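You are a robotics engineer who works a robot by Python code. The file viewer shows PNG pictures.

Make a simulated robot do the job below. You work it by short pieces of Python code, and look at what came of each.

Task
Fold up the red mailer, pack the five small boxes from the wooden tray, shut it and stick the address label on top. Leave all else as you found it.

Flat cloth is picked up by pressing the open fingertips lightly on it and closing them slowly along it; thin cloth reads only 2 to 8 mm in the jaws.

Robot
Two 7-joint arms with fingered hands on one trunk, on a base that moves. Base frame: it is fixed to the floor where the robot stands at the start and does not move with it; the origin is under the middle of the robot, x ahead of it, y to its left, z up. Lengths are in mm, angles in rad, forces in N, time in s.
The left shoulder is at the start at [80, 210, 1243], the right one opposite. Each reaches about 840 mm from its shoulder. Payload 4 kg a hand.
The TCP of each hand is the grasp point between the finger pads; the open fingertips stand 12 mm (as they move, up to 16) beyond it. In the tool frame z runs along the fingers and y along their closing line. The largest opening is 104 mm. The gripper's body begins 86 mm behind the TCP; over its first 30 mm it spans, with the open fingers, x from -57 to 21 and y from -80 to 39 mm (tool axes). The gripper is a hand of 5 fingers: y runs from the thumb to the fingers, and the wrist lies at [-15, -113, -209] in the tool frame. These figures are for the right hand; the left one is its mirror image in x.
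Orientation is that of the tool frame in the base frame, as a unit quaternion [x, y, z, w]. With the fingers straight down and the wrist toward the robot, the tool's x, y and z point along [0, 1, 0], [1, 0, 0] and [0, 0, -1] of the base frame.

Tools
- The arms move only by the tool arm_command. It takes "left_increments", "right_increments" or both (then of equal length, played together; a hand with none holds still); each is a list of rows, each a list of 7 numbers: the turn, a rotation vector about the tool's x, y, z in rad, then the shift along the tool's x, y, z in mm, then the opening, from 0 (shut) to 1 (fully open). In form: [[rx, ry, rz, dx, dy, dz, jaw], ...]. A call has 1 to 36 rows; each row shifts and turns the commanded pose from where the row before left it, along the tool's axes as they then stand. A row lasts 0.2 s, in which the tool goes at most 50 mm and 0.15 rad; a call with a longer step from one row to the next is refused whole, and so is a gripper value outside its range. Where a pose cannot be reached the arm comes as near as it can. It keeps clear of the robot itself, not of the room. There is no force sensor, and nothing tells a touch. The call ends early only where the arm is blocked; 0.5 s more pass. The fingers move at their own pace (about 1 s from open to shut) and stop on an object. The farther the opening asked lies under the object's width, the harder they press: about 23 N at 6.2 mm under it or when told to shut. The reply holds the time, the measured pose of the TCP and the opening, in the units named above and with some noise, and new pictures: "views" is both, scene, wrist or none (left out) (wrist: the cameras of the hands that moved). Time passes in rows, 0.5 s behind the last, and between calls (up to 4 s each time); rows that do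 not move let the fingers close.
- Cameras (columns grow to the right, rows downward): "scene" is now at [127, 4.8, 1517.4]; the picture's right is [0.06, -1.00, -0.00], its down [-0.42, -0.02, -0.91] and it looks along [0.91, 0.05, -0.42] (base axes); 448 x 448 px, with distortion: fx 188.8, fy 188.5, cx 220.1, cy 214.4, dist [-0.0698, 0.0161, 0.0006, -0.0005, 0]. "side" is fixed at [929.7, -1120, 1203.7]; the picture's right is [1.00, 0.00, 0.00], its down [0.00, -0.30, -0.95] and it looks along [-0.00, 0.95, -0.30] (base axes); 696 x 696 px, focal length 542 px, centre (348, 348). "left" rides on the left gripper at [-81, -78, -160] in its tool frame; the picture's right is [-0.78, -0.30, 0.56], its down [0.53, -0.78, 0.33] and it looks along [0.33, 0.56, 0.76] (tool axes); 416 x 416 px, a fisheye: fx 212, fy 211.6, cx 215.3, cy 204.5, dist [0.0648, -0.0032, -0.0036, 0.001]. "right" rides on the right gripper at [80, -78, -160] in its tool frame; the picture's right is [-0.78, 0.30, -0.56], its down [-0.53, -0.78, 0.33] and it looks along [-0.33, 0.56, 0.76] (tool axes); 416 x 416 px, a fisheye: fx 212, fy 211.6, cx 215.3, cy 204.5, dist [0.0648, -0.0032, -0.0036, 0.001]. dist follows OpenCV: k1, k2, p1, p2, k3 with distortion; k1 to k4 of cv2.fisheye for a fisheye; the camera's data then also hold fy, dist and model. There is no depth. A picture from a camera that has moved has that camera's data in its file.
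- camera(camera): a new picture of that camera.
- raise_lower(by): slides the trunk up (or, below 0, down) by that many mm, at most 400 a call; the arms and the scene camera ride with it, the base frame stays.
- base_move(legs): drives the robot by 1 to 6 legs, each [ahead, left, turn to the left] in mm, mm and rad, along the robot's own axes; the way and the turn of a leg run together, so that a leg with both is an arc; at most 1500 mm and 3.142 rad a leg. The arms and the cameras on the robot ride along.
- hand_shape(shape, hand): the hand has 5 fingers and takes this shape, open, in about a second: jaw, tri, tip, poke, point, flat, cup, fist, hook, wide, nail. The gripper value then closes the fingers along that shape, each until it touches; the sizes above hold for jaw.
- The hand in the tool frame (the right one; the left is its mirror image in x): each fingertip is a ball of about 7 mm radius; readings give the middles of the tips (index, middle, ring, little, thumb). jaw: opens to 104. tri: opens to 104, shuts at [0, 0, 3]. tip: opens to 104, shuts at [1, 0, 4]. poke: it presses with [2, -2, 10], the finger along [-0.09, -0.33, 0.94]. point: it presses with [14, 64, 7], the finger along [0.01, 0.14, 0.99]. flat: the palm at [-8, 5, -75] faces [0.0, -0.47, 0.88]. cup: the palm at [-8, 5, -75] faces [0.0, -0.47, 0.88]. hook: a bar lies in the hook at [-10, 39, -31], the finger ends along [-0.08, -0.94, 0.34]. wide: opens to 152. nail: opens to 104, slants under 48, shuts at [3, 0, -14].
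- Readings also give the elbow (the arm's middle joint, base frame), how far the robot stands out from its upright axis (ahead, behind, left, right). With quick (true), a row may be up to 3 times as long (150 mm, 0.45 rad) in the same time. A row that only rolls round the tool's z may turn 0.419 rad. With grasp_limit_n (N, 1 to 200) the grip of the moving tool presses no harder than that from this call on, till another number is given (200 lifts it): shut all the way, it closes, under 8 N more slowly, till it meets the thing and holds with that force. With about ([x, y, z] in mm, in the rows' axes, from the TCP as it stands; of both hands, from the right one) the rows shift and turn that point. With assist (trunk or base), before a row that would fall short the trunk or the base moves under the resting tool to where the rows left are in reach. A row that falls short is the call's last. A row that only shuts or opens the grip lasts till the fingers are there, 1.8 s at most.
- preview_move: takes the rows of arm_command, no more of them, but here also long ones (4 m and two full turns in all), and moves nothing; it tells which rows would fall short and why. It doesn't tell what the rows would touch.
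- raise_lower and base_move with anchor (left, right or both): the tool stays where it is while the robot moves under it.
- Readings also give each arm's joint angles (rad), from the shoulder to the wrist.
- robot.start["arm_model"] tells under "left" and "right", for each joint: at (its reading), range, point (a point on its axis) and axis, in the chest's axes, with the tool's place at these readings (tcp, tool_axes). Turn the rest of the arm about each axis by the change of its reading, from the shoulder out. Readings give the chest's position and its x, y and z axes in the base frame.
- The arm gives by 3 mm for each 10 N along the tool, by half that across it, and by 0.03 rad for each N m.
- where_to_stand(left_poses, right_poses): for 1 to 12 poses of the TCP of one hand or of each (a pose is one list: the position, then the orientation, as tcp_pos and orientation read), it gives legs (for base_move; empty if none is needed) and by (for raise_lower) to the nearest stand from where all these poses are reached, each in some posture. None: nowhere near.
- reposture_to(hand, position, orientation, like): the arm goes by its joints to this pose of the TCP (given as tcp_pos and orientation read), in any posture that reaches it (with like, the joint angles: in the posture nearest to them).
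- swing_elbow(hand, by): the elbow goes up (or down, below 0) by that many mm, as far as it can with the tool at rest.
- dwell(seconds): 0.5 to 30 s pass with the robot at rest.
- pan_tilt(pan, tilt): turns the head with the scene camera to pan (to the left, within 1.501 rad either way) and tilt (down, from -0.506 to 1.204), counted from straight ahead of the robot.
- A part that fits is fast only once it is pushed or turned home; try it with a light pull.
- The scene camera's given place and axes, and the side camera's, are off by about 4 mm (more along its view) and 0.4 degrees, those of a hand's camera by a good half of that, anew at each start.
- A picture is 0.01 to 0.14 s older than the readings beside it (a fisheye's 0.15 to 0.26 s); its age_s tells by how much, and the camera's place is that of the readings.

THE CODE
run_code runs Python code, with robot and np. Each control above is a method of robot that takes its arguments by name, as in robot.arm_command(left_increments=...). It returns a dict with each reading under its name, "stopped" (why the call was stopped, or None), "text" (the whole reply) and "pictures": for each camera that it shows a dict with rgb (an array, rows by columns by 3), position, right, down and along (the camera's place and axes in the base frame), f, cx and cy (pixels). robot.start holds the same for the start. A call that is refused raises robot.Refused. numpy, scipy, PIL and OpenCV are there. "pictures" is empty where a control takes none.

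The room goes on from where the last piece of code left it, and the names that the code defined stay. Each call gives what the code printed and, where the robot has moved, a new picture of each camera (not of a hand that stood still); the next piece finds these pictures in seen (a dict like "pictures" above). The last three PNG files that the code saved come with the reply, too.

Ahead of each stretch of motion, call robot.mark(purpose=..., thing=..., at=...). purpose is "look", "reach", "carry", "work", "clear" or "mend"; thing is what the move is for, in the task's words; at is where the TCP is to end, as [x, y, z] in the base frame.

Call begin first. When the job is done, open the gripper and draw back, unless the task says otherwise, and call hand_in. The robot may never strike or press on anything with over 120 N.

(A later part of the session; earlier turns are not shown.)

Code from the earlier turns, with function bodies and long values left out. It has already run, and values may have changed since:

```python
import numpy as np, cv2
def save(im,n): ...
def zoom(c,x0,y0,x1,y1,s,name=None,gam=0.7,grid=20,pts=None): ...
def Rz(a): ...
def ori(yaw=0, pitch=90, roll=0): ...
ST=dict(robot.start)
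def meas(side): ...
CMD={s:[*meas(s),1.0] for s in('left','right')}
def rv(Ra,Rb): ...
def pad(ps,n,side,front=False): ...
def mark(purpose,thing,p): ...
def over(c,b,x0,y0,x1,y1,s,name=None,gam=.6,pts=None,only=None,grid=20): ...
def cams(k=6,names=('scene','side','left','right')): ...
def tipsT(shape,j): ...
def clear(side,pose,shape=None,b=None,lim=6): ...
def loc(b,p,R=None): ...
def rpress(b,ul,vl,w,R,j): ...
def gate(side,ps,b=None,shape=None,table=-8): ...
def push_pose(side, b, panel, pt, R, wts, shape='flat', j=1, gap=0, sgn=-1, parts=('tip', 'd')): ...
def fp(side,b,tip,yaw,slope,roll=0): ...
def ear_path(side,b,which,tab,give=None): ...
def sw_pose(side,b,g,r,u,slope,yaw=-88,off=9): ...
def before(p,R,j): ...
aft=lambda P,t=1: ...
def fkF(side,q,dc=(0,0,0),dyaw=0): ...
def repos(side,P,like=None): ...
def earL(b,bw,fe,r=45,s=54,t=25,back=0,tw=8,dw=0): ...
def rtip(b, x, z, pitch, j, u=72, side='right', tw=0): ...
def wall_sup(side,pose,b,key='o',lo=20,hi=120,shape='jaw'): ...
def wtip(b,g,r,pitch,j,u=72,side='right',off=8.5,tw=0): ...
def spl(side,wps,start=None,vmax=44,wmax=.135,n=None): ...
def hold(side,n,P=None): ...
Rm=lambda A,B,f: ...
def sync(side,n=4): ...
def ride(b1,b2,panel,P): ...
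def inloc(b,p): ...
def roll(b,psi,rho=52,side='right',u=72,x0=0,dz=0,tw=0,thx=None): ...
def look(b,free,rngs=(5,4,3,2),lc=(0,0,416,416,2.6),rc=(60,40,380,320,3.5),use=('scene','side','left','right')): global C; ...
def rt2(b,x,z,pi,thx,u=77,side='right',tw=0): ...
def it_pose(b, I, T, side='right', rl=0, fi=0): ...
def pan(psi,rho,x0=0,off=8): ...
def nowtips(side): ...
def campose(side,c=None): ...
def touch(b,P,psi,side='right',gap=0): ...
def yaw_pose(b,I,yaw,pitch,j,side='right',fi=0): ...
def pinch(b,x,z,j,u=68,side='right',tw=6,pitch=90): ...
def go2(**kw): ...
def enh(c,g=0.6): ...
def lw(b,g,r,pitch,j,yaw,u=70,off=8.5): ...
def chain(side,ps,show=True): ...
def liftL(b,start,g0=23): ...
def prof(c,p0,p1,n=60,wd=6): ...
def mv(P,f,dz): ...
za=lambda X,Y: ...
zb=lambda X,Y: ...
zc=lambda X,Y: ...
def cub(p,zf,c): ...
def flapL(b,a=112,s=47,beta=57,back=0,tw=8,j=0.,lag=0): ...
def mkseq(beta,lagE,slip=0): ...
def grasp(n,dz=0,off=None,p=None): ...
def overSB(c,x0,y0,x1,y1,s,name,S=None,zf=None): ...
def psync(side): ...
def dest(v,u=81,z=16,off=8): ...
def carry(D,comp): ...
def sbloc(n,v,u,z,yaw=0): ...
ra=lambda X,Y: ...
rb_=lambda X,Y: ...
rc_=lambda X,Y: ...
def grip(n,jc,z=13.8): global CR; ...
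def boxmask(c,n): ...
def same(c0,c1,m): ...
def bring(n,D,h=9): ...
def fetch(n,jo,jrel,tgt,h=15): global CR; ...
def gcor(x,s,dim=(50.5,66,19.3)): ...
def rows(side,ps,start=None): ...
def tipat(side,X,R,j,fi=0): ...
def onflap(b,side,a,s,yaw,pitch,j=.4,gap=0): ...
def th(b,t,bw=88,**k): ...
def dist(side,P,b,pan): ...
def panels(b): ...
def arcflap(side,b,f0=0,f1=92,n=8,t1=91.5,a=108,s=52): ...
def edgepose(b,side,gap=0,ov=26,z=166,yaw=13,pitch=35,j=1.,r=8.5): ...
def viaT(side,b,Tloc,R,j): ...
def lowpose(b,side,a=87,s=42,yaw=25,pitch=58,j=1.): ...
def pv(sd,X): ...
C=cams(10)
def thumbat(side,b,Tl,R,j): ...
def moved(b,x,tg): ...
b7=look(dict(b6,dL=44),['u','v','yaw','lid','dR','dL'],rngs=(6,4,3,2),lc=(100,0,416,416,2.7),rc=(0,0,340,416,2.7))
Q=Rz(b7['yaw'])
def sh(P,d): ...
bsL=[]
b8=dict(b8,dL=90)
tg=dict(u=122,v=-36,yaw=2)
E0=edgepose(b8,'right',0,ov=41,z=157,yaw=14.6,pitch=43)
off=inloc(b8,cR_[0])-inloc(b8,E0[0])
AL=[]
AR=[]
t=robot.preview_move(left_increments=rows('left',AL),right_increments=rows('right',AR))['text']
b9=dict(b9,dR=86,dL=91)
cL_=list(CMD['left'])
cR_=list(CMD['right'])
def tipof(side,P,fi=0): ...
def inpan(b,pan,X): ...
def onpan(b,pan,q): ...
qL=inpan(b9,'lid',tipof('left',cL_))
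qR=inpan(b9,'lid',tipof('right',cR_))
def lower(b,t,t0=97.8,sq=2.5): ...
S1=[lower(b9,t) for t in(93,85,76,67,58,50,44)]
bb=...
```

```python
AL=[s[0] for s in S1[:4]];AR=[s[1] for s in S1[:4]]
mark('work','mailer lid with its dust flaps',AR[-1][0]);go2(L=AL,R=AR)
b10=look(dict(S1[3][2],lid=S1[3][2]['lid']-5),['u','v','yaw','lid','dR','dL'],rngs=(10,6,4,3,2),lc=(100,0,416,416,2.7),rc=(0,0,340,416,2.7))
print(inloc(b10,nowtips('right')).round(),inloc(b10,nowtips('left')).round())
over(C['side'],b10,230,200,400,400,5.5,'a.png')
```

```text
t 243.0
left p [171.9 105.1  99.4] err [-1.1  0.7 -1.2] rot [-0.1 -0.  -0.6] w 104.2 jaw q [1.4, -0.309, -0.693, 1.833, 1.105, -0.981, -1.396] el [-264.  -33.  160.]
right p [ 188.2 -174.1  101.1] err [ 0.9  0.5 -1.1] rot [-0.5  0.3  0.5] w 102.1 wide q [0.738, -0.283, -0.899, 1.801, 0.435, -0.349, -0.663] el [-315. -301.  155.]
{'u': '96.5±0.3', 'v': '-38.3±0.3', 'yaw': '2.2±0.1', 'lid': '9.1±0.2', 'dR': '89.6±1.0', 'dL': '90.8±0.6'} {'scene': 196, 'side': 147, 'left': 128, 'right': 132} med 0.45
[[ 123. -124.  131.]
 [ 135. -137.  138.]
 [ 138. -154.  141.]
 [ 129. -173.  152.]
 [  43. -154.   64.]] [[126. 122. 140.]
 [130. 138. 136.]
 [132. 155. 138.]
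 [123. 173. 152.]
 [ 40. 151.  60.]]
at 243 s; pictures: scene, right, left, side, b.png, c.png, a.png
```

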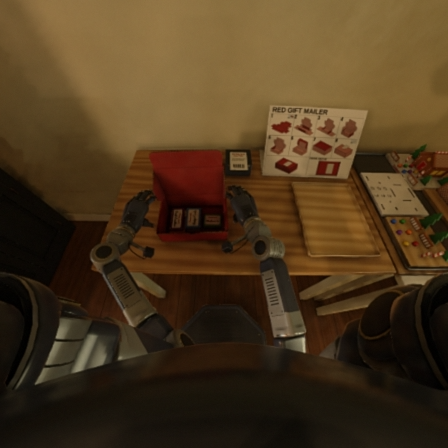

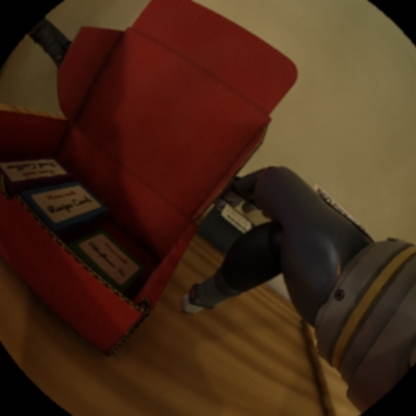

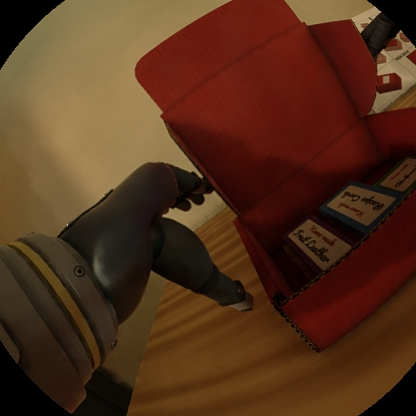

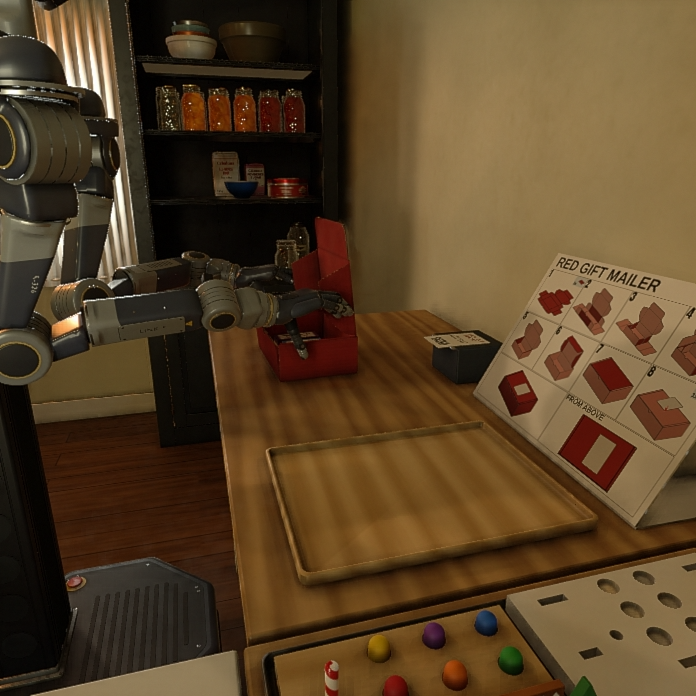

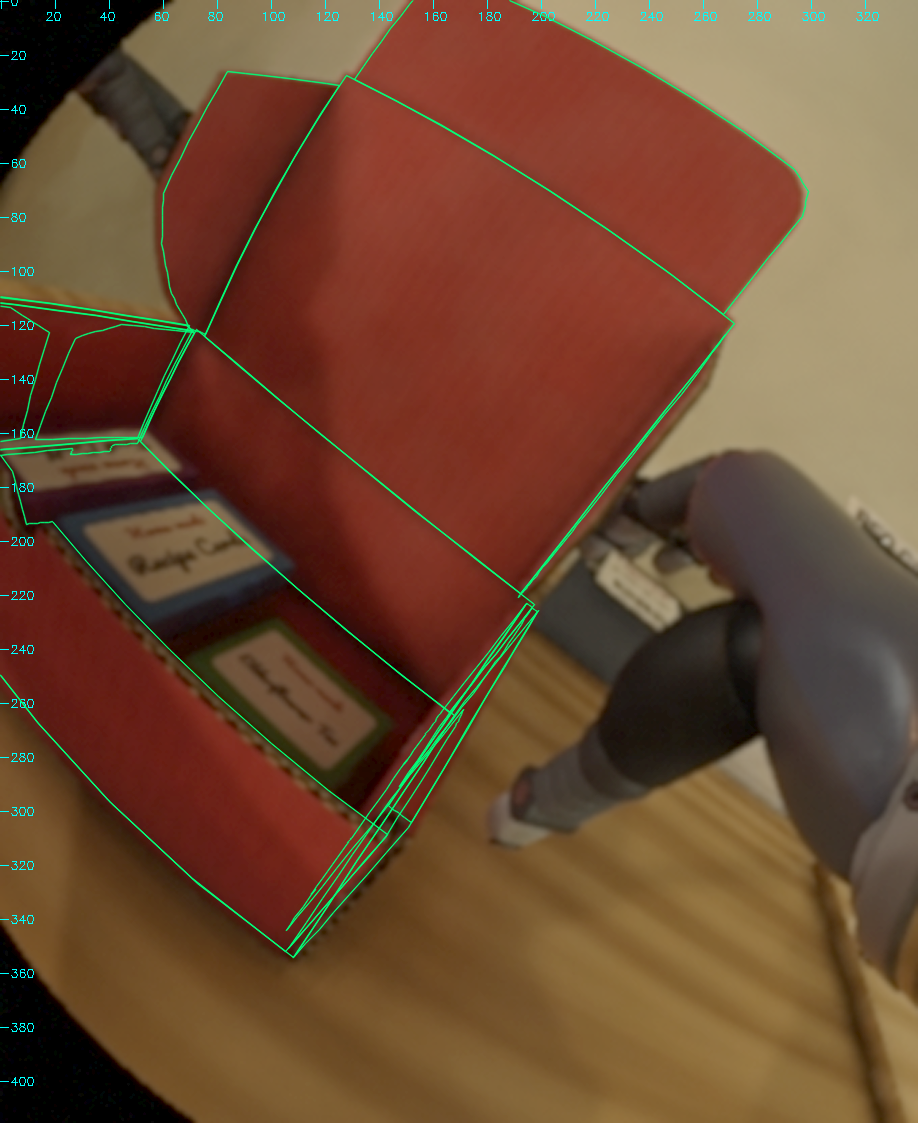

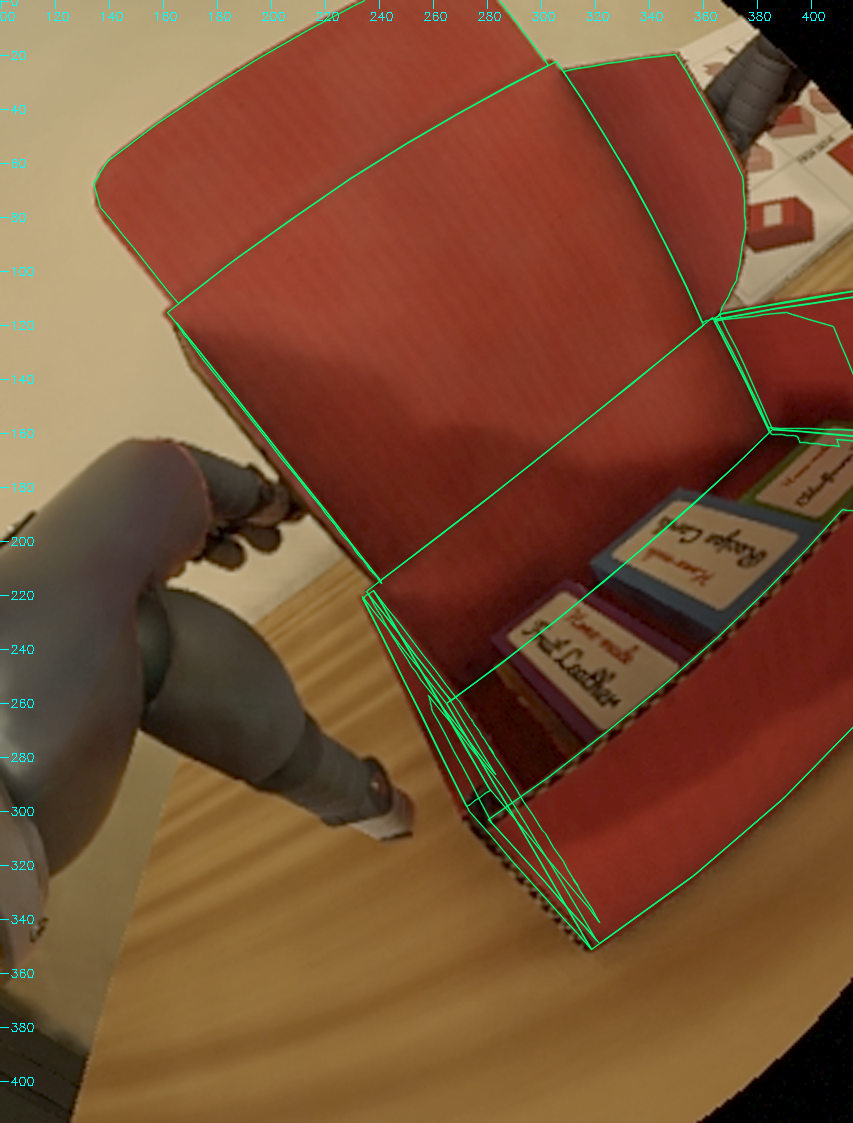

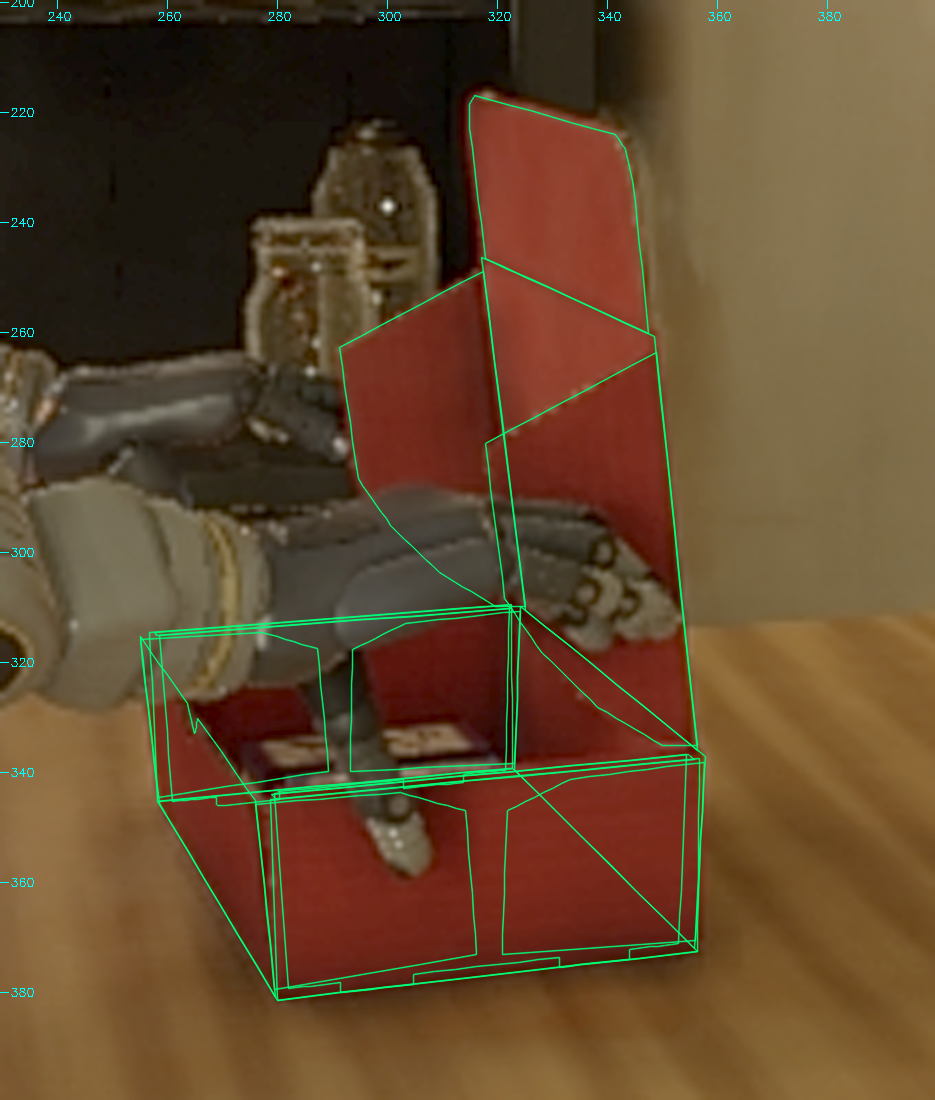

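```python
C=cams(16)
def two(imgs,name):
    h=max(i.shape[0] for i in imgs);save(np.concatenate([np.pad(i,((0,h-i.shape[0]),(0,6),(0,0))) for i in imgs],1),name)
def G(c):
    c=dict(c);r=c['rgb'].astype(float);r=r[...,0]*.6+r[...,1]*.8;c['rgb']=np.repeat(r[...,None],3,2);return c
def zz(c,x0,y0,x1,y1,s):
    r=c['rgb'][y0:y1,x0:x1].astype(float);lo,hi=np.percentile(r,(1,99.5));c2=dict(c,rgb=np.clip((c['rgb']-lo)/(hi-lo),0,1)*255);return zoom(c2,x0,y0,x1,y1,s,None,.7,10)
two([zz(C['right'],35,85,105,150,9),zz(C['left'],335,85,405,150,9)],'a.png')
two([zz(C['right'],150,180,220,280,9),zz(C['left'],205,180,275,280,9)],'b.png')
save(zz(C['side'],290,290,370,355,14),'c.png')
print(ST['left_fingertips'],ST['right_fingertips'])
```

```text
code2:68: RuntimeWarning: invalid value encountered in power
  im=(255*(im/255.)**gam).astype(np.uint8).copy()
code2:68: RuntimeWarning: invalid value encountered in cast
  im=(255*(im/255.)**gam).astype(np.uint8).copy()
[[-5.0, 62.0, 1.1], [11.3, 59.1, 3.9], [28.1, 59.1, 1.5], [43.5, 57.0, -18.8], [-0.4, -58.3, 1.6]] [[5.4, 48.9, 5.0], [-10.8, 58.0, 4.0], [-27.9, 58.9, 0.7], [-42.8, 55.7, -17.9], [0.4, -59.0, 2.1]]
at 243 s; pictures: a.png, b.png, c.png
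```

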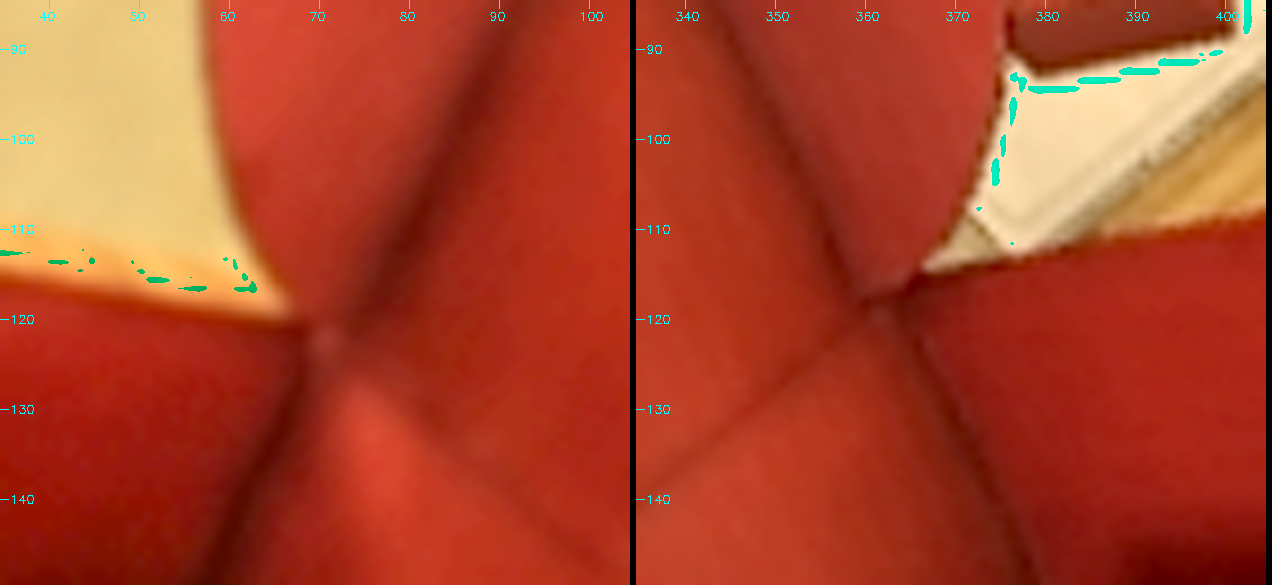

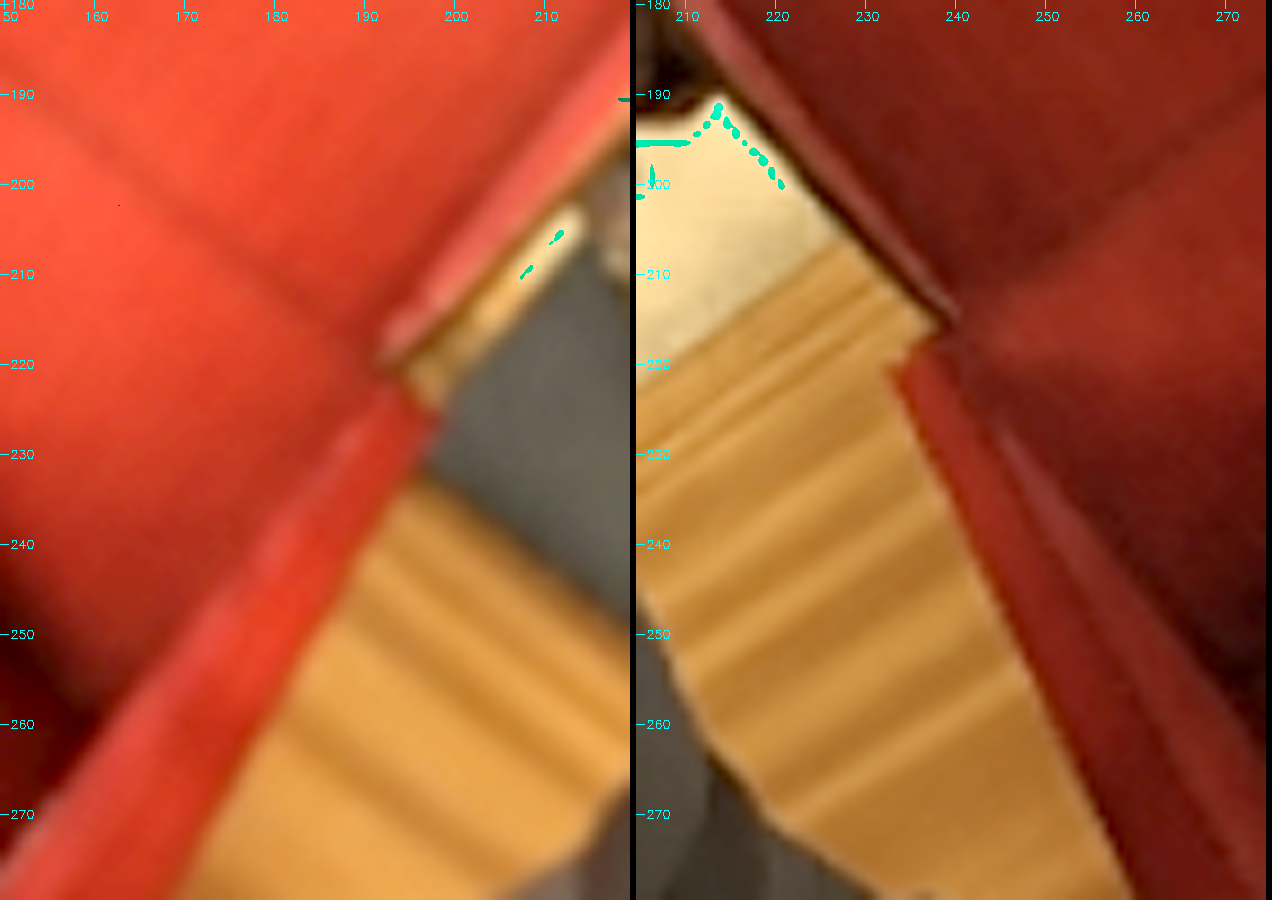

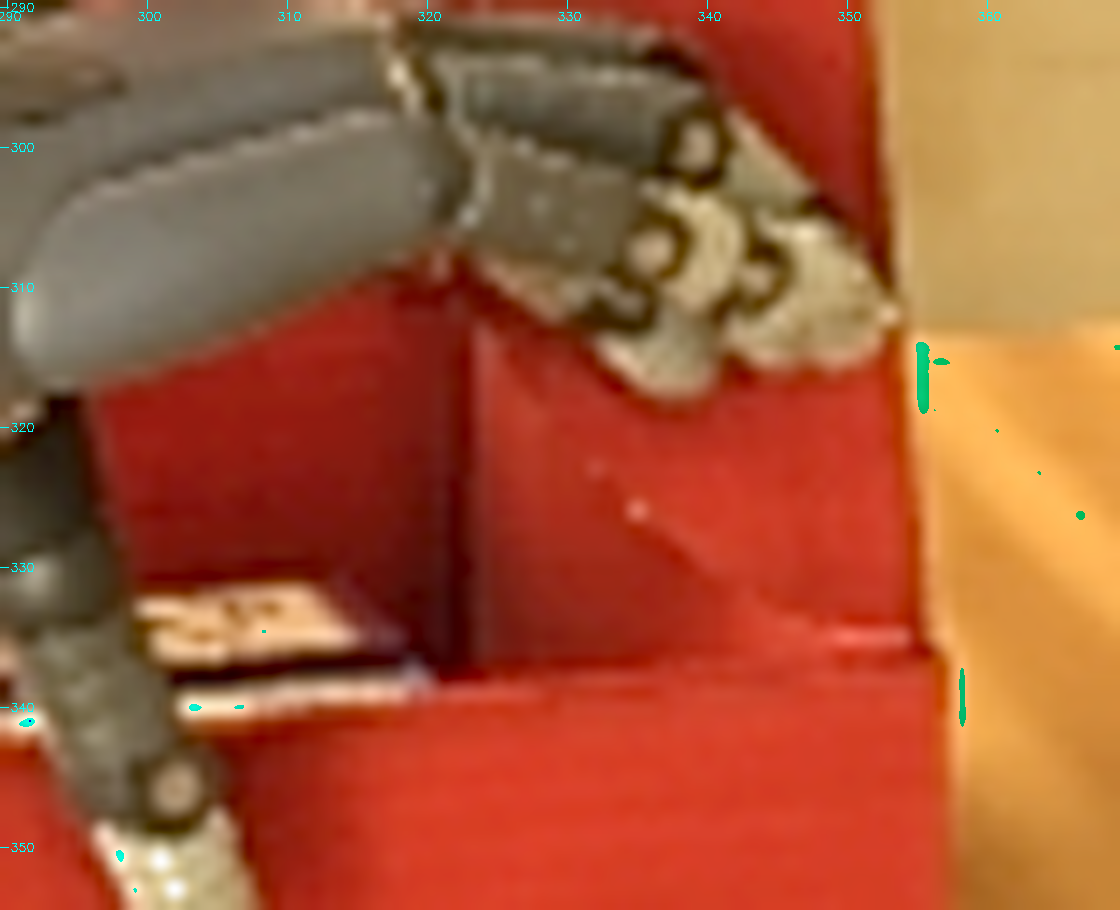

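```python
cL_=list(CMD['left']);cR_=list(CMD['right'])
t0=180-b10['bw']-b10['lid'];qL=inpan(b10,'lid',tipof('left',cL_));qR=inpan(b10,'lid',tipof('right',cR_));print(t0,qL.round(1),qR.round(1))
def lower2(b,t,sq,x):
    bb=th(b,t,bw=87.5);Q=Rz(b['yaw']);y=17+3*x;pt=50+2*x
    return tipat('left',onpan(bb,'lid',qL+[0,-sq,0]),Q@ori(-y,pt),1.),tipat('right',onpan(bb,'lid',qR+[0,sq+.5,0]),Q@ori(y,pt+1),1.),bb
S2=[lower2(b10,t,s,x) for t,s,x in((t0+.5,3,0),(t0,5,0),(79,5,.3),(73,5,.6),(66,5,1))]
for l,r_,bb in S2: print(round(180-bb['bw']-bb['lid']),l[0].round(),r_[0].round(),clear('left',l,'jaw',dict(bb,dL=98),3),clear('right',r_,'jaw',dict(bb,dR=98),3))
AL=[s[0] for s in S2];AR=[s[1] for s in S2]
mark('work','mailer lid with its dust flaps',AR[-1][0]);go2(L=AL,R=AR)
b11=look(dict(S2[-1][2],lid=18,dL=97,dR=97),['u','v','yaw','lid','dR','dL'],rngs=(12,8,5,3,2),lc=(100,0,416,416,2.7),rc=(0,0,340,416,2.7))
print(inloc(b11,nowtips('right')).round(),inloc(b11,nowtips('left')).round())
over(C['side'],b11,230,200,400,400,5.5,'a.png')
```

```text
83.43647574819991 [302.7 121.5  34.8] [ 302.9 -119.6   31.2]
84 [174. 103. 101.] [ 187. -171.  103.] {'dL': ('f0tip', 1)} {'dR': ('f0tip', -2)}
83 [173. 101. 101.] [ 187. -169.  103.] {'dL': ('f0tip', -1)} {'dR': ('f0tip', -4)}
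79 [169. 101.  98.] [ 182. -169.  100.] {'dL': ('f0tip', -1)} {'dR': ('f0tip', -4)}
73 [163. 102.  94.] [ 177. -171.   96.] {'dL': ('f0tip', -1)} {'dR': ('f0tip', -4)}
66 [158. 103.  88.] [ 171. -172.   90.] {'dL': ('f0tip', -1)} {'dR': ('f0tip', -4)}
t 244.5
left p [156.6 102.5  87.2] err [-1.  -0.2 -0.4] rot [-0.4  0.1 -0.1] w 103.7 jaw q [1.384, -0.288, -0.641, 1.819, 1.105, -1.094, -1.419] el [-261.  -30.  158.]
right p [ 172.  -172.6   89.4] err [ 1.2 -0.8 -0.7] rot [-0.6 -0.1  0.5] w 102.9 wide q [0.651, -0.311, -0.803, 1.82, 0.48, -0.393, -0.73] el [-322. -301.  161.]
{'u': '96.7±0.2', 'v': '-38.4±0.3', 'yaw': '2.5±0.1', 'lid': '3.9±0.3', 'dR': '99.5±1.1', 'dL': '104.0±1.0'} {'scene': 209, 'side': 150, 'left': 132, 'right': 135} med 0.41
[[ 112. -116.  124.]
 [ 119. -132.  124.]
 [ 123. -148.  127.]
 [ 115. -168.  139.]
 [  26. -153.   53.]] [[110. 115. 121.]
 [116. 131. 121.]
 [120. 148. 123.]
 [113. 167. 138.]
 [ 25. 154.  49.]]
at 245 s; pictures: scene, right, left, side, b.png, c.png, a.png
```

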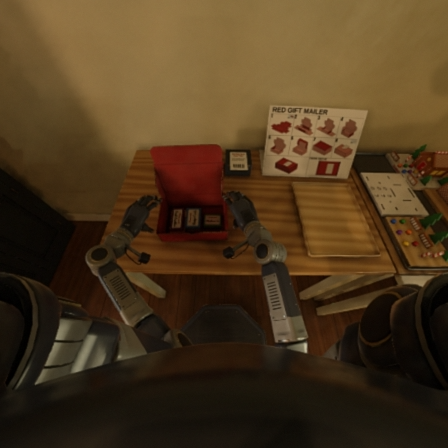

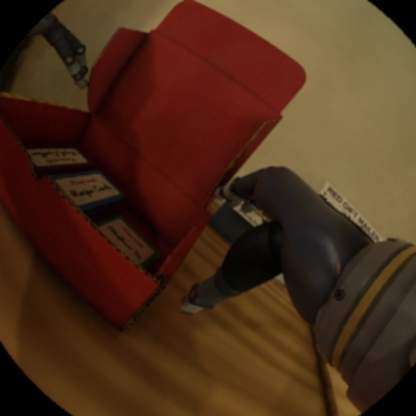

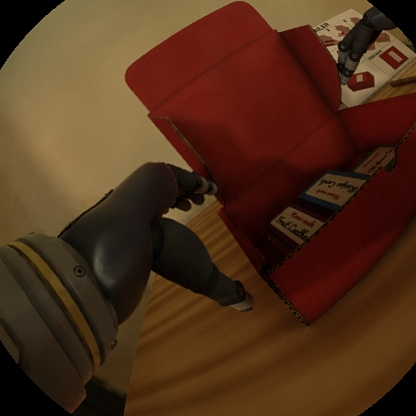

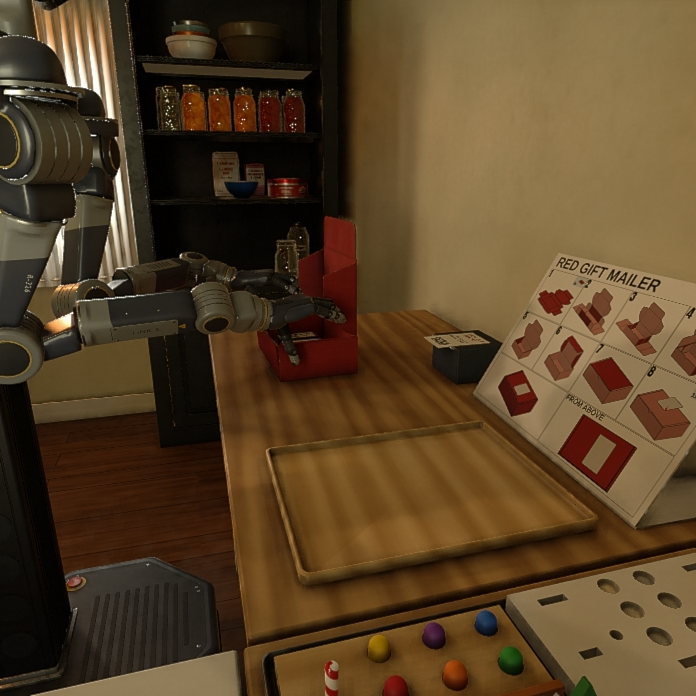

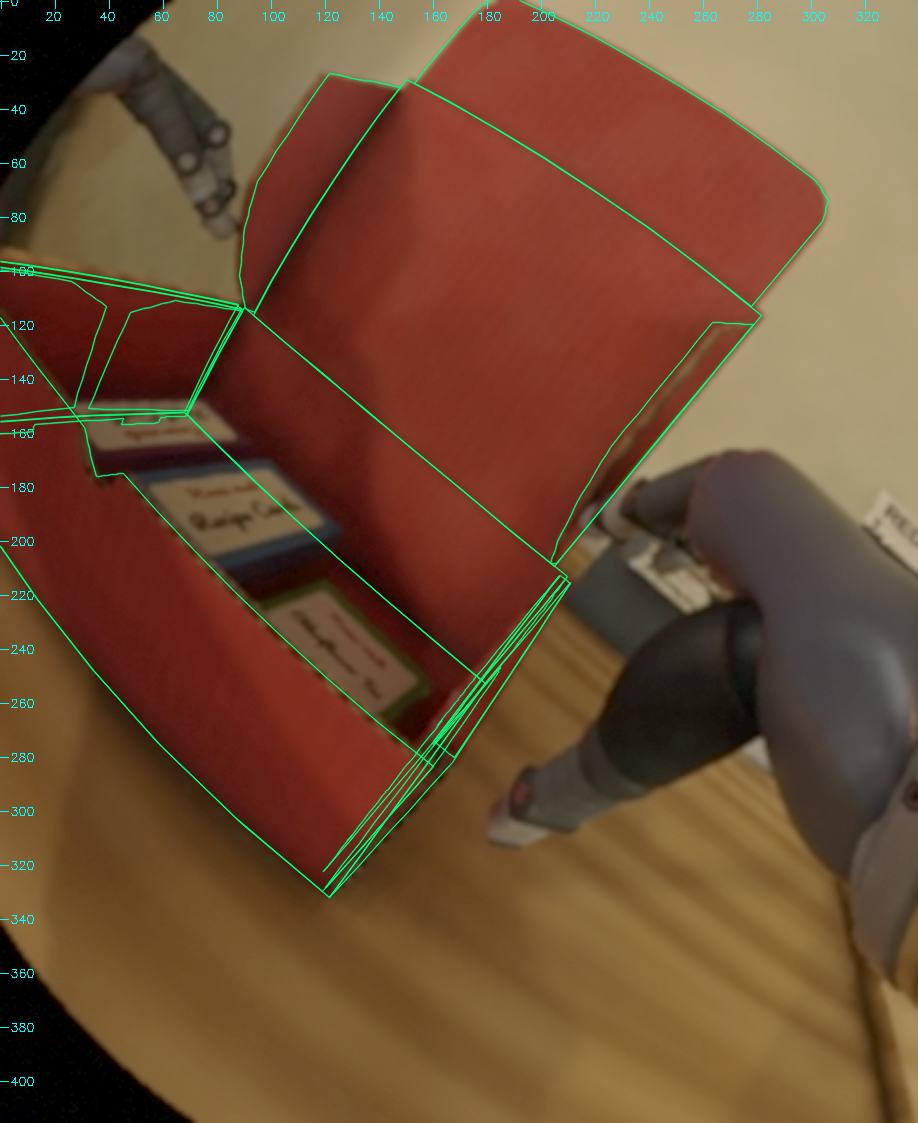

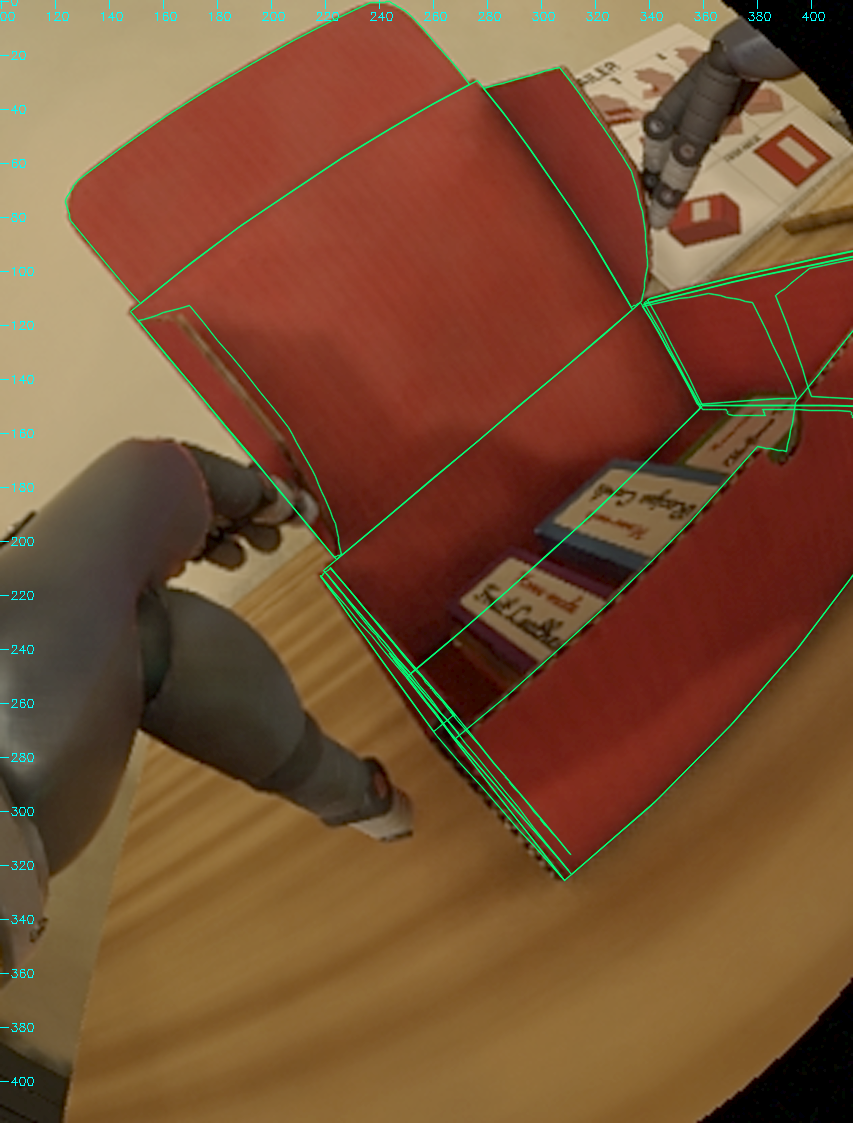

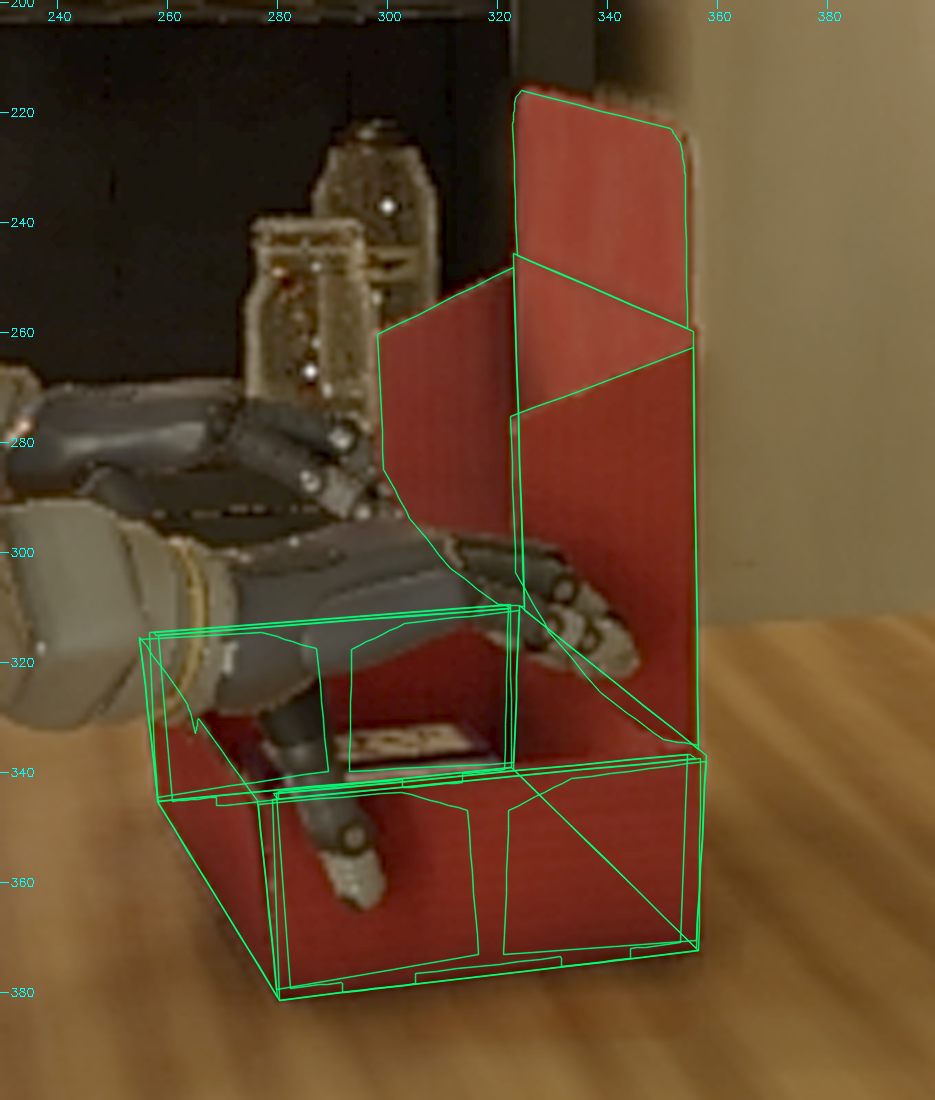

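```python
def frame2(dT,zT,dW,zW):
    # rotation taking tool vector dT onto dW, and zT as near as may be onto zW
    def F(d,z):
        d=d/np.linalg.norm(d);z=z-d*(z@d);z/=np.linalg.norm(z);return np.c_[d,z,np.cross(d,z)]
    return F(np.array(dW,float),np.array(zW,float))@F(np.array(dT,float),np.array(zT,float)).T
def hs(b,side,I=(148,97,-8.5),T=(118,123.5,38),lean=45):
    sg=1 if side=='left' else -1;M=panels(b)['lid'][0]
    cv=lambda q:onpan(b,'lid',(240.3+q[0],sg*q[1],q[2]));Iw,Tw=cv(I),cv(T);d=np.linalg.norm(Iw-Tw)
    j=float(np.clip((np.sqrt(d*d-37)-15)/103,0,1));t=tipsT('jaw',j)*[-sg,1,1];l=np.radians(lean)
    R=frame2(t[0]-t[4],(0,0,1),Iw-Tw,M[:3,:3]@[-np.sin(l),-sg*np.cos(l),0]);return (Iw-R@t[0],R,j)
bS=dict(b11,dL=51,dR=51);bF=dict(b11,dL=90,dR=90)
for lean in(35,45,55):
  for sd in('left','right'):
    P=hs(bF,sd,lean=lean);P2=hs(th(bF,46,bw=87.5),sd,lean=lean)
    print(lean,sd,P[0].round(),round(P[2],2),round(np.degrees(np.linalg.norm(rv(CMD[sd][1],P[1])))),clear(sd,P,'jaw',bF,8),clear(sd,P2,'jaw',th(bF,46,bw=87.5),8))
    print('   ',pv(sd,[(P[0]+[0,60*(1 if sd=='left' else -1),0],P[1],P[2]),P,hs(th(bF,68,bw=87.5),sd,lean=lean),P2]))
```

```text
35 left [243.  82. 211.] 0.45 51 {'lid': ('f0tip', 0), 'tuck': ('f0d', 4), 'dL': ('thtip', 0)} {'lid': ('f0tip', 0), 'tuck': ('f0d', 4), 'dL': ('thtip', 0)}
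    every row is in reach
35 right [ 252. -146.  211.] 0.45 51 {'lid': ('f0tip', 0), 'tuck': ('f0d', 4), 'dR': ('thtip', 0)} {'lid': ('f0tip', 0), 'tuck': ('f0d', 4), 'dR': ('thtip', 0)}
    every row is in reach
45 left [242.  82. 212.] 0.45 44 {'lid': ('f0tip', 0), 'tuck': ('f0d', 3), 'dL': ('thtip', 0)} {'lid': ('f0tip', 0), 'tuck': ('f0d', 3), 'dL': ('thtip', 0)}
    every row is in reach
45 right [ 252. -146.  212.] 0.45 44 {'lid': ('f0tip', 0), 'tuck': ('f0d', 3), 'dR': ('thtip', 0)} {'lid': ('f0tip', 0), 'tuck': ('f0d', 3), 'dR': ('thtip', 0)}
    every row is in reach
55 left [242.  82. 212.] 0.45 36 {'lid': ('f0tip', 0), 'tuck': ('f0d', 1), 'dL': ('thtip', 0)} {'lid': ('f0tip', 0), 'tuck': ('f0d', 1), 'dL': ('thtip', 0)}
    every row is in reach
55 right [ 252. -146.  212.] 0.45 36 {'lid': ('f0tip', 0), 'tuck': ('f0d', 1), 'dR': ('thtip', 0)} {'lid': ('f0tip', 0), 'tuck': ('f0d', 1), 'dR': ('thtip', 0)}
    every row is in reach
at 245 s; pictures: scene, side
```

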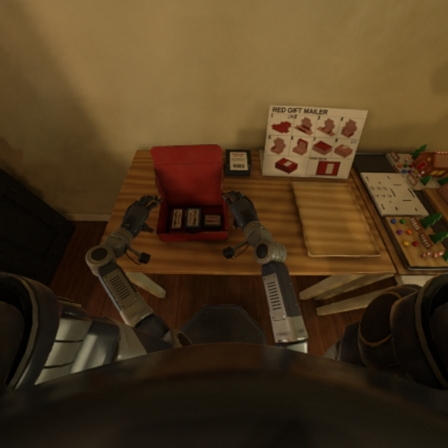

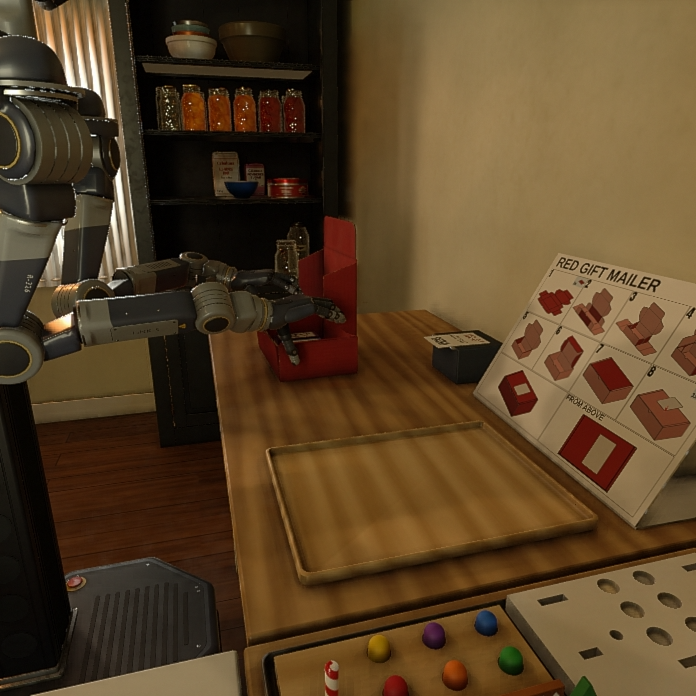

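```python
psync('left');psync('right');Q=Rz(b11['yaw']);LEAN=42
TR={}
for sd,sg in(('left',1),('right',-1)):
    c=CMD[sd];P=hs(bF,sd,lean=LEAN);o=lambda d:Q@np.array([d[0],sg*d[1],d[2]],float)
    pre=(P[0]+o((14,34,0)),P[1],P[2])
    w=[(c[0]+o((-8,30,2)),c[1],1.),(c[0]+o((-4,72,18)),Rm(c[1],P[1],.2),1.),((c[0]+P[0])/2+o((6,80,12)),Rm(c[1],P[1],.65),.6),(P[0]+o((14,60,0)),P[1],P[2]),pre]
    X=spl(sd,w,vmax=44,n=8);X=[(p,R,(1. if i<2 else max(P[2],1-.19*(i-1)))) for i,(p,R,j) in enumerate(X)];TR[sd]=X
    for p in X: print(sd,inloc(b11,p[0]).round(),round(p[2],2),dist(sd,p,bS,'dL' if sg>0 else 'dR')[:2],clear(sd,p,'jaw',bS,6))
    print(pv(sd,X))
```

```text
left [ 58. 177.  91.] 1.0 (12.0, 'f0tip') {}
left [ 62. 210. 103.] 1.0 (25.1, 'f0tip') {}
left [ 71. 210. 120.] 0.81 (24.2, 'f0tip') {}
left [ 91. 208. 140.] 0.62 (25.1, 'f0tip') {}
left [114. 206. 160.] 0.45 (31.8, 'f0tip') {}
left [139. 199. 187.] 0.45 (41.5, 'thtip') {}
left [162. 182. 209.] 0.45 (33.5, 'thtip') {}
left [165. 148. 212.] 0.45 (9.3, 'thtip') {}
every row is in reach
right [  61. -176.   93.] 1.0 (8.0, 'f0tip') {}
right [  65. -209.  106.] 1.0 (23.1, 'f0tip') {}
right [  76. -209.  122.] 0.81 (23.1, 'f0tip') {}
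right [  95. -208.  141.] 0.62 (26.0, 'f0tip') {}
right [ 115. -206.  161.] 0.45 (32.5, 'f0tip') {}
right [ 140. -199.  187.] 0.45 (41.5, 'thtip') {}
right [ 162. -182.  209.] 0.45 (34.0, 'thtip') {}
right [ 165. -148.  212.] 0.45 (9.3, 'thtip') {}
every row is in reach
at 245 s; pictures: scene, side
```

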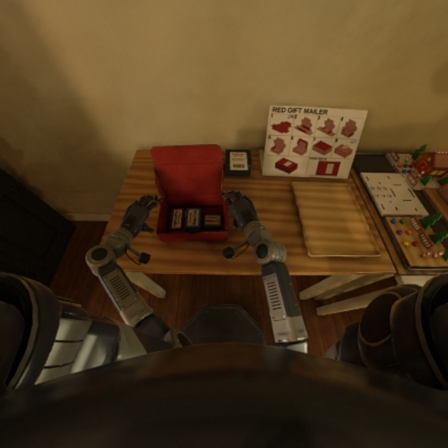

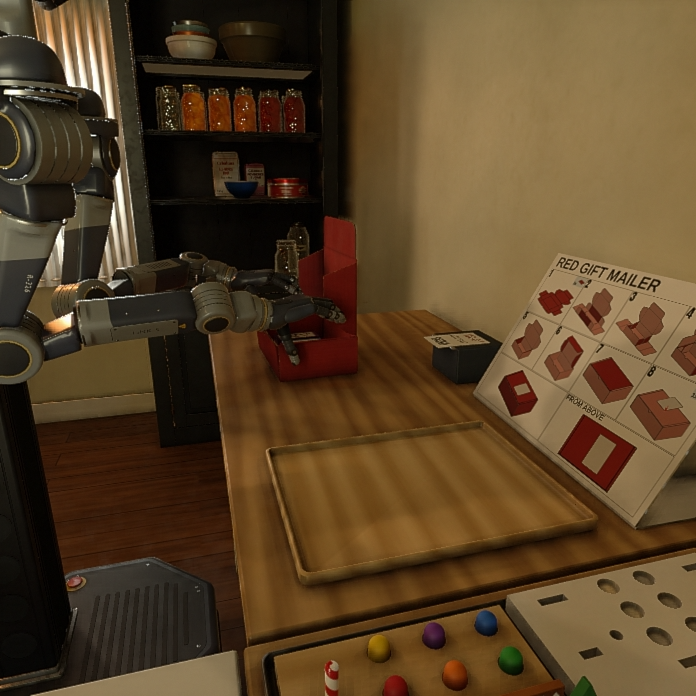

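```python
mark('mend','top corners of the mailer lid',TR['right'][-1][0]);go2(L=TR['left'],R=TR['right'])
b12=look(bS,['u','v','yaw','lid','dR','dL'],rngs=(8,5,3,2),lc=(100,40,416,416,2.8),rc=(0,40,340,416,2.8))
print(inloc(b12,nowtips('right')).round(),inloc(b12,nowtips('left')).round())
print(dist('right',(*meas('right'),.45),b12,'dR'),dist('left',(*meas('left'),.45),b12,'dL'))
over(C['side'],b12,230,200,400,400,5.5,'a.png')
```

```text
t 247.0
left p [254.4 118.3 215.1] err [-0.6  1.7  3.6] rot [-0.2 -0.1 -0.1] w 46.7 jaw q [0.937, 0.775, -0.668, 1.136, 1.726, -1.361, -0.646] el [-125.  237.  213.]
right p [ 267.9 -177.8  216.4] err [0.2 1.4 4.9] rot [-0.6  0.2 -0.2] w 46.2 wide q [0.347, 0.579, -0.386, 1.347, 1.351, -1.136, -0.431] el [ -93. -411.  181.]
{'u': '97.6±0.2', 'v': '-38.4±0.3', 'yaw': '2.2±0.1', 'lid': '2.1±0.2', 'dR': '51.9±2.2', 'dL': '50.4±2.6'} {'scene': 234, 'side': 107, 'left': 160, 'right': 157} med 0.3
[[ 183. -131.  228.]
 [ 194. -142.  219.]
 [ 204. -153.  211.]
 [ 215. -169.  211.]
 [ 137. -158.  197.]] [[185. 131. 227.]
 [194. 141. 217.]
 [206. 153. 209.]
 [214. 169. 210.]
 [139. 158. 196.]]
(5.9, 'thtip', array([ 362., -161.,  -15.])) (6.8, 'thtip', array([361., 167., -16.]))
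at 247 s; pictures: scene, right, left, side, b.png, c.png, a.png
```

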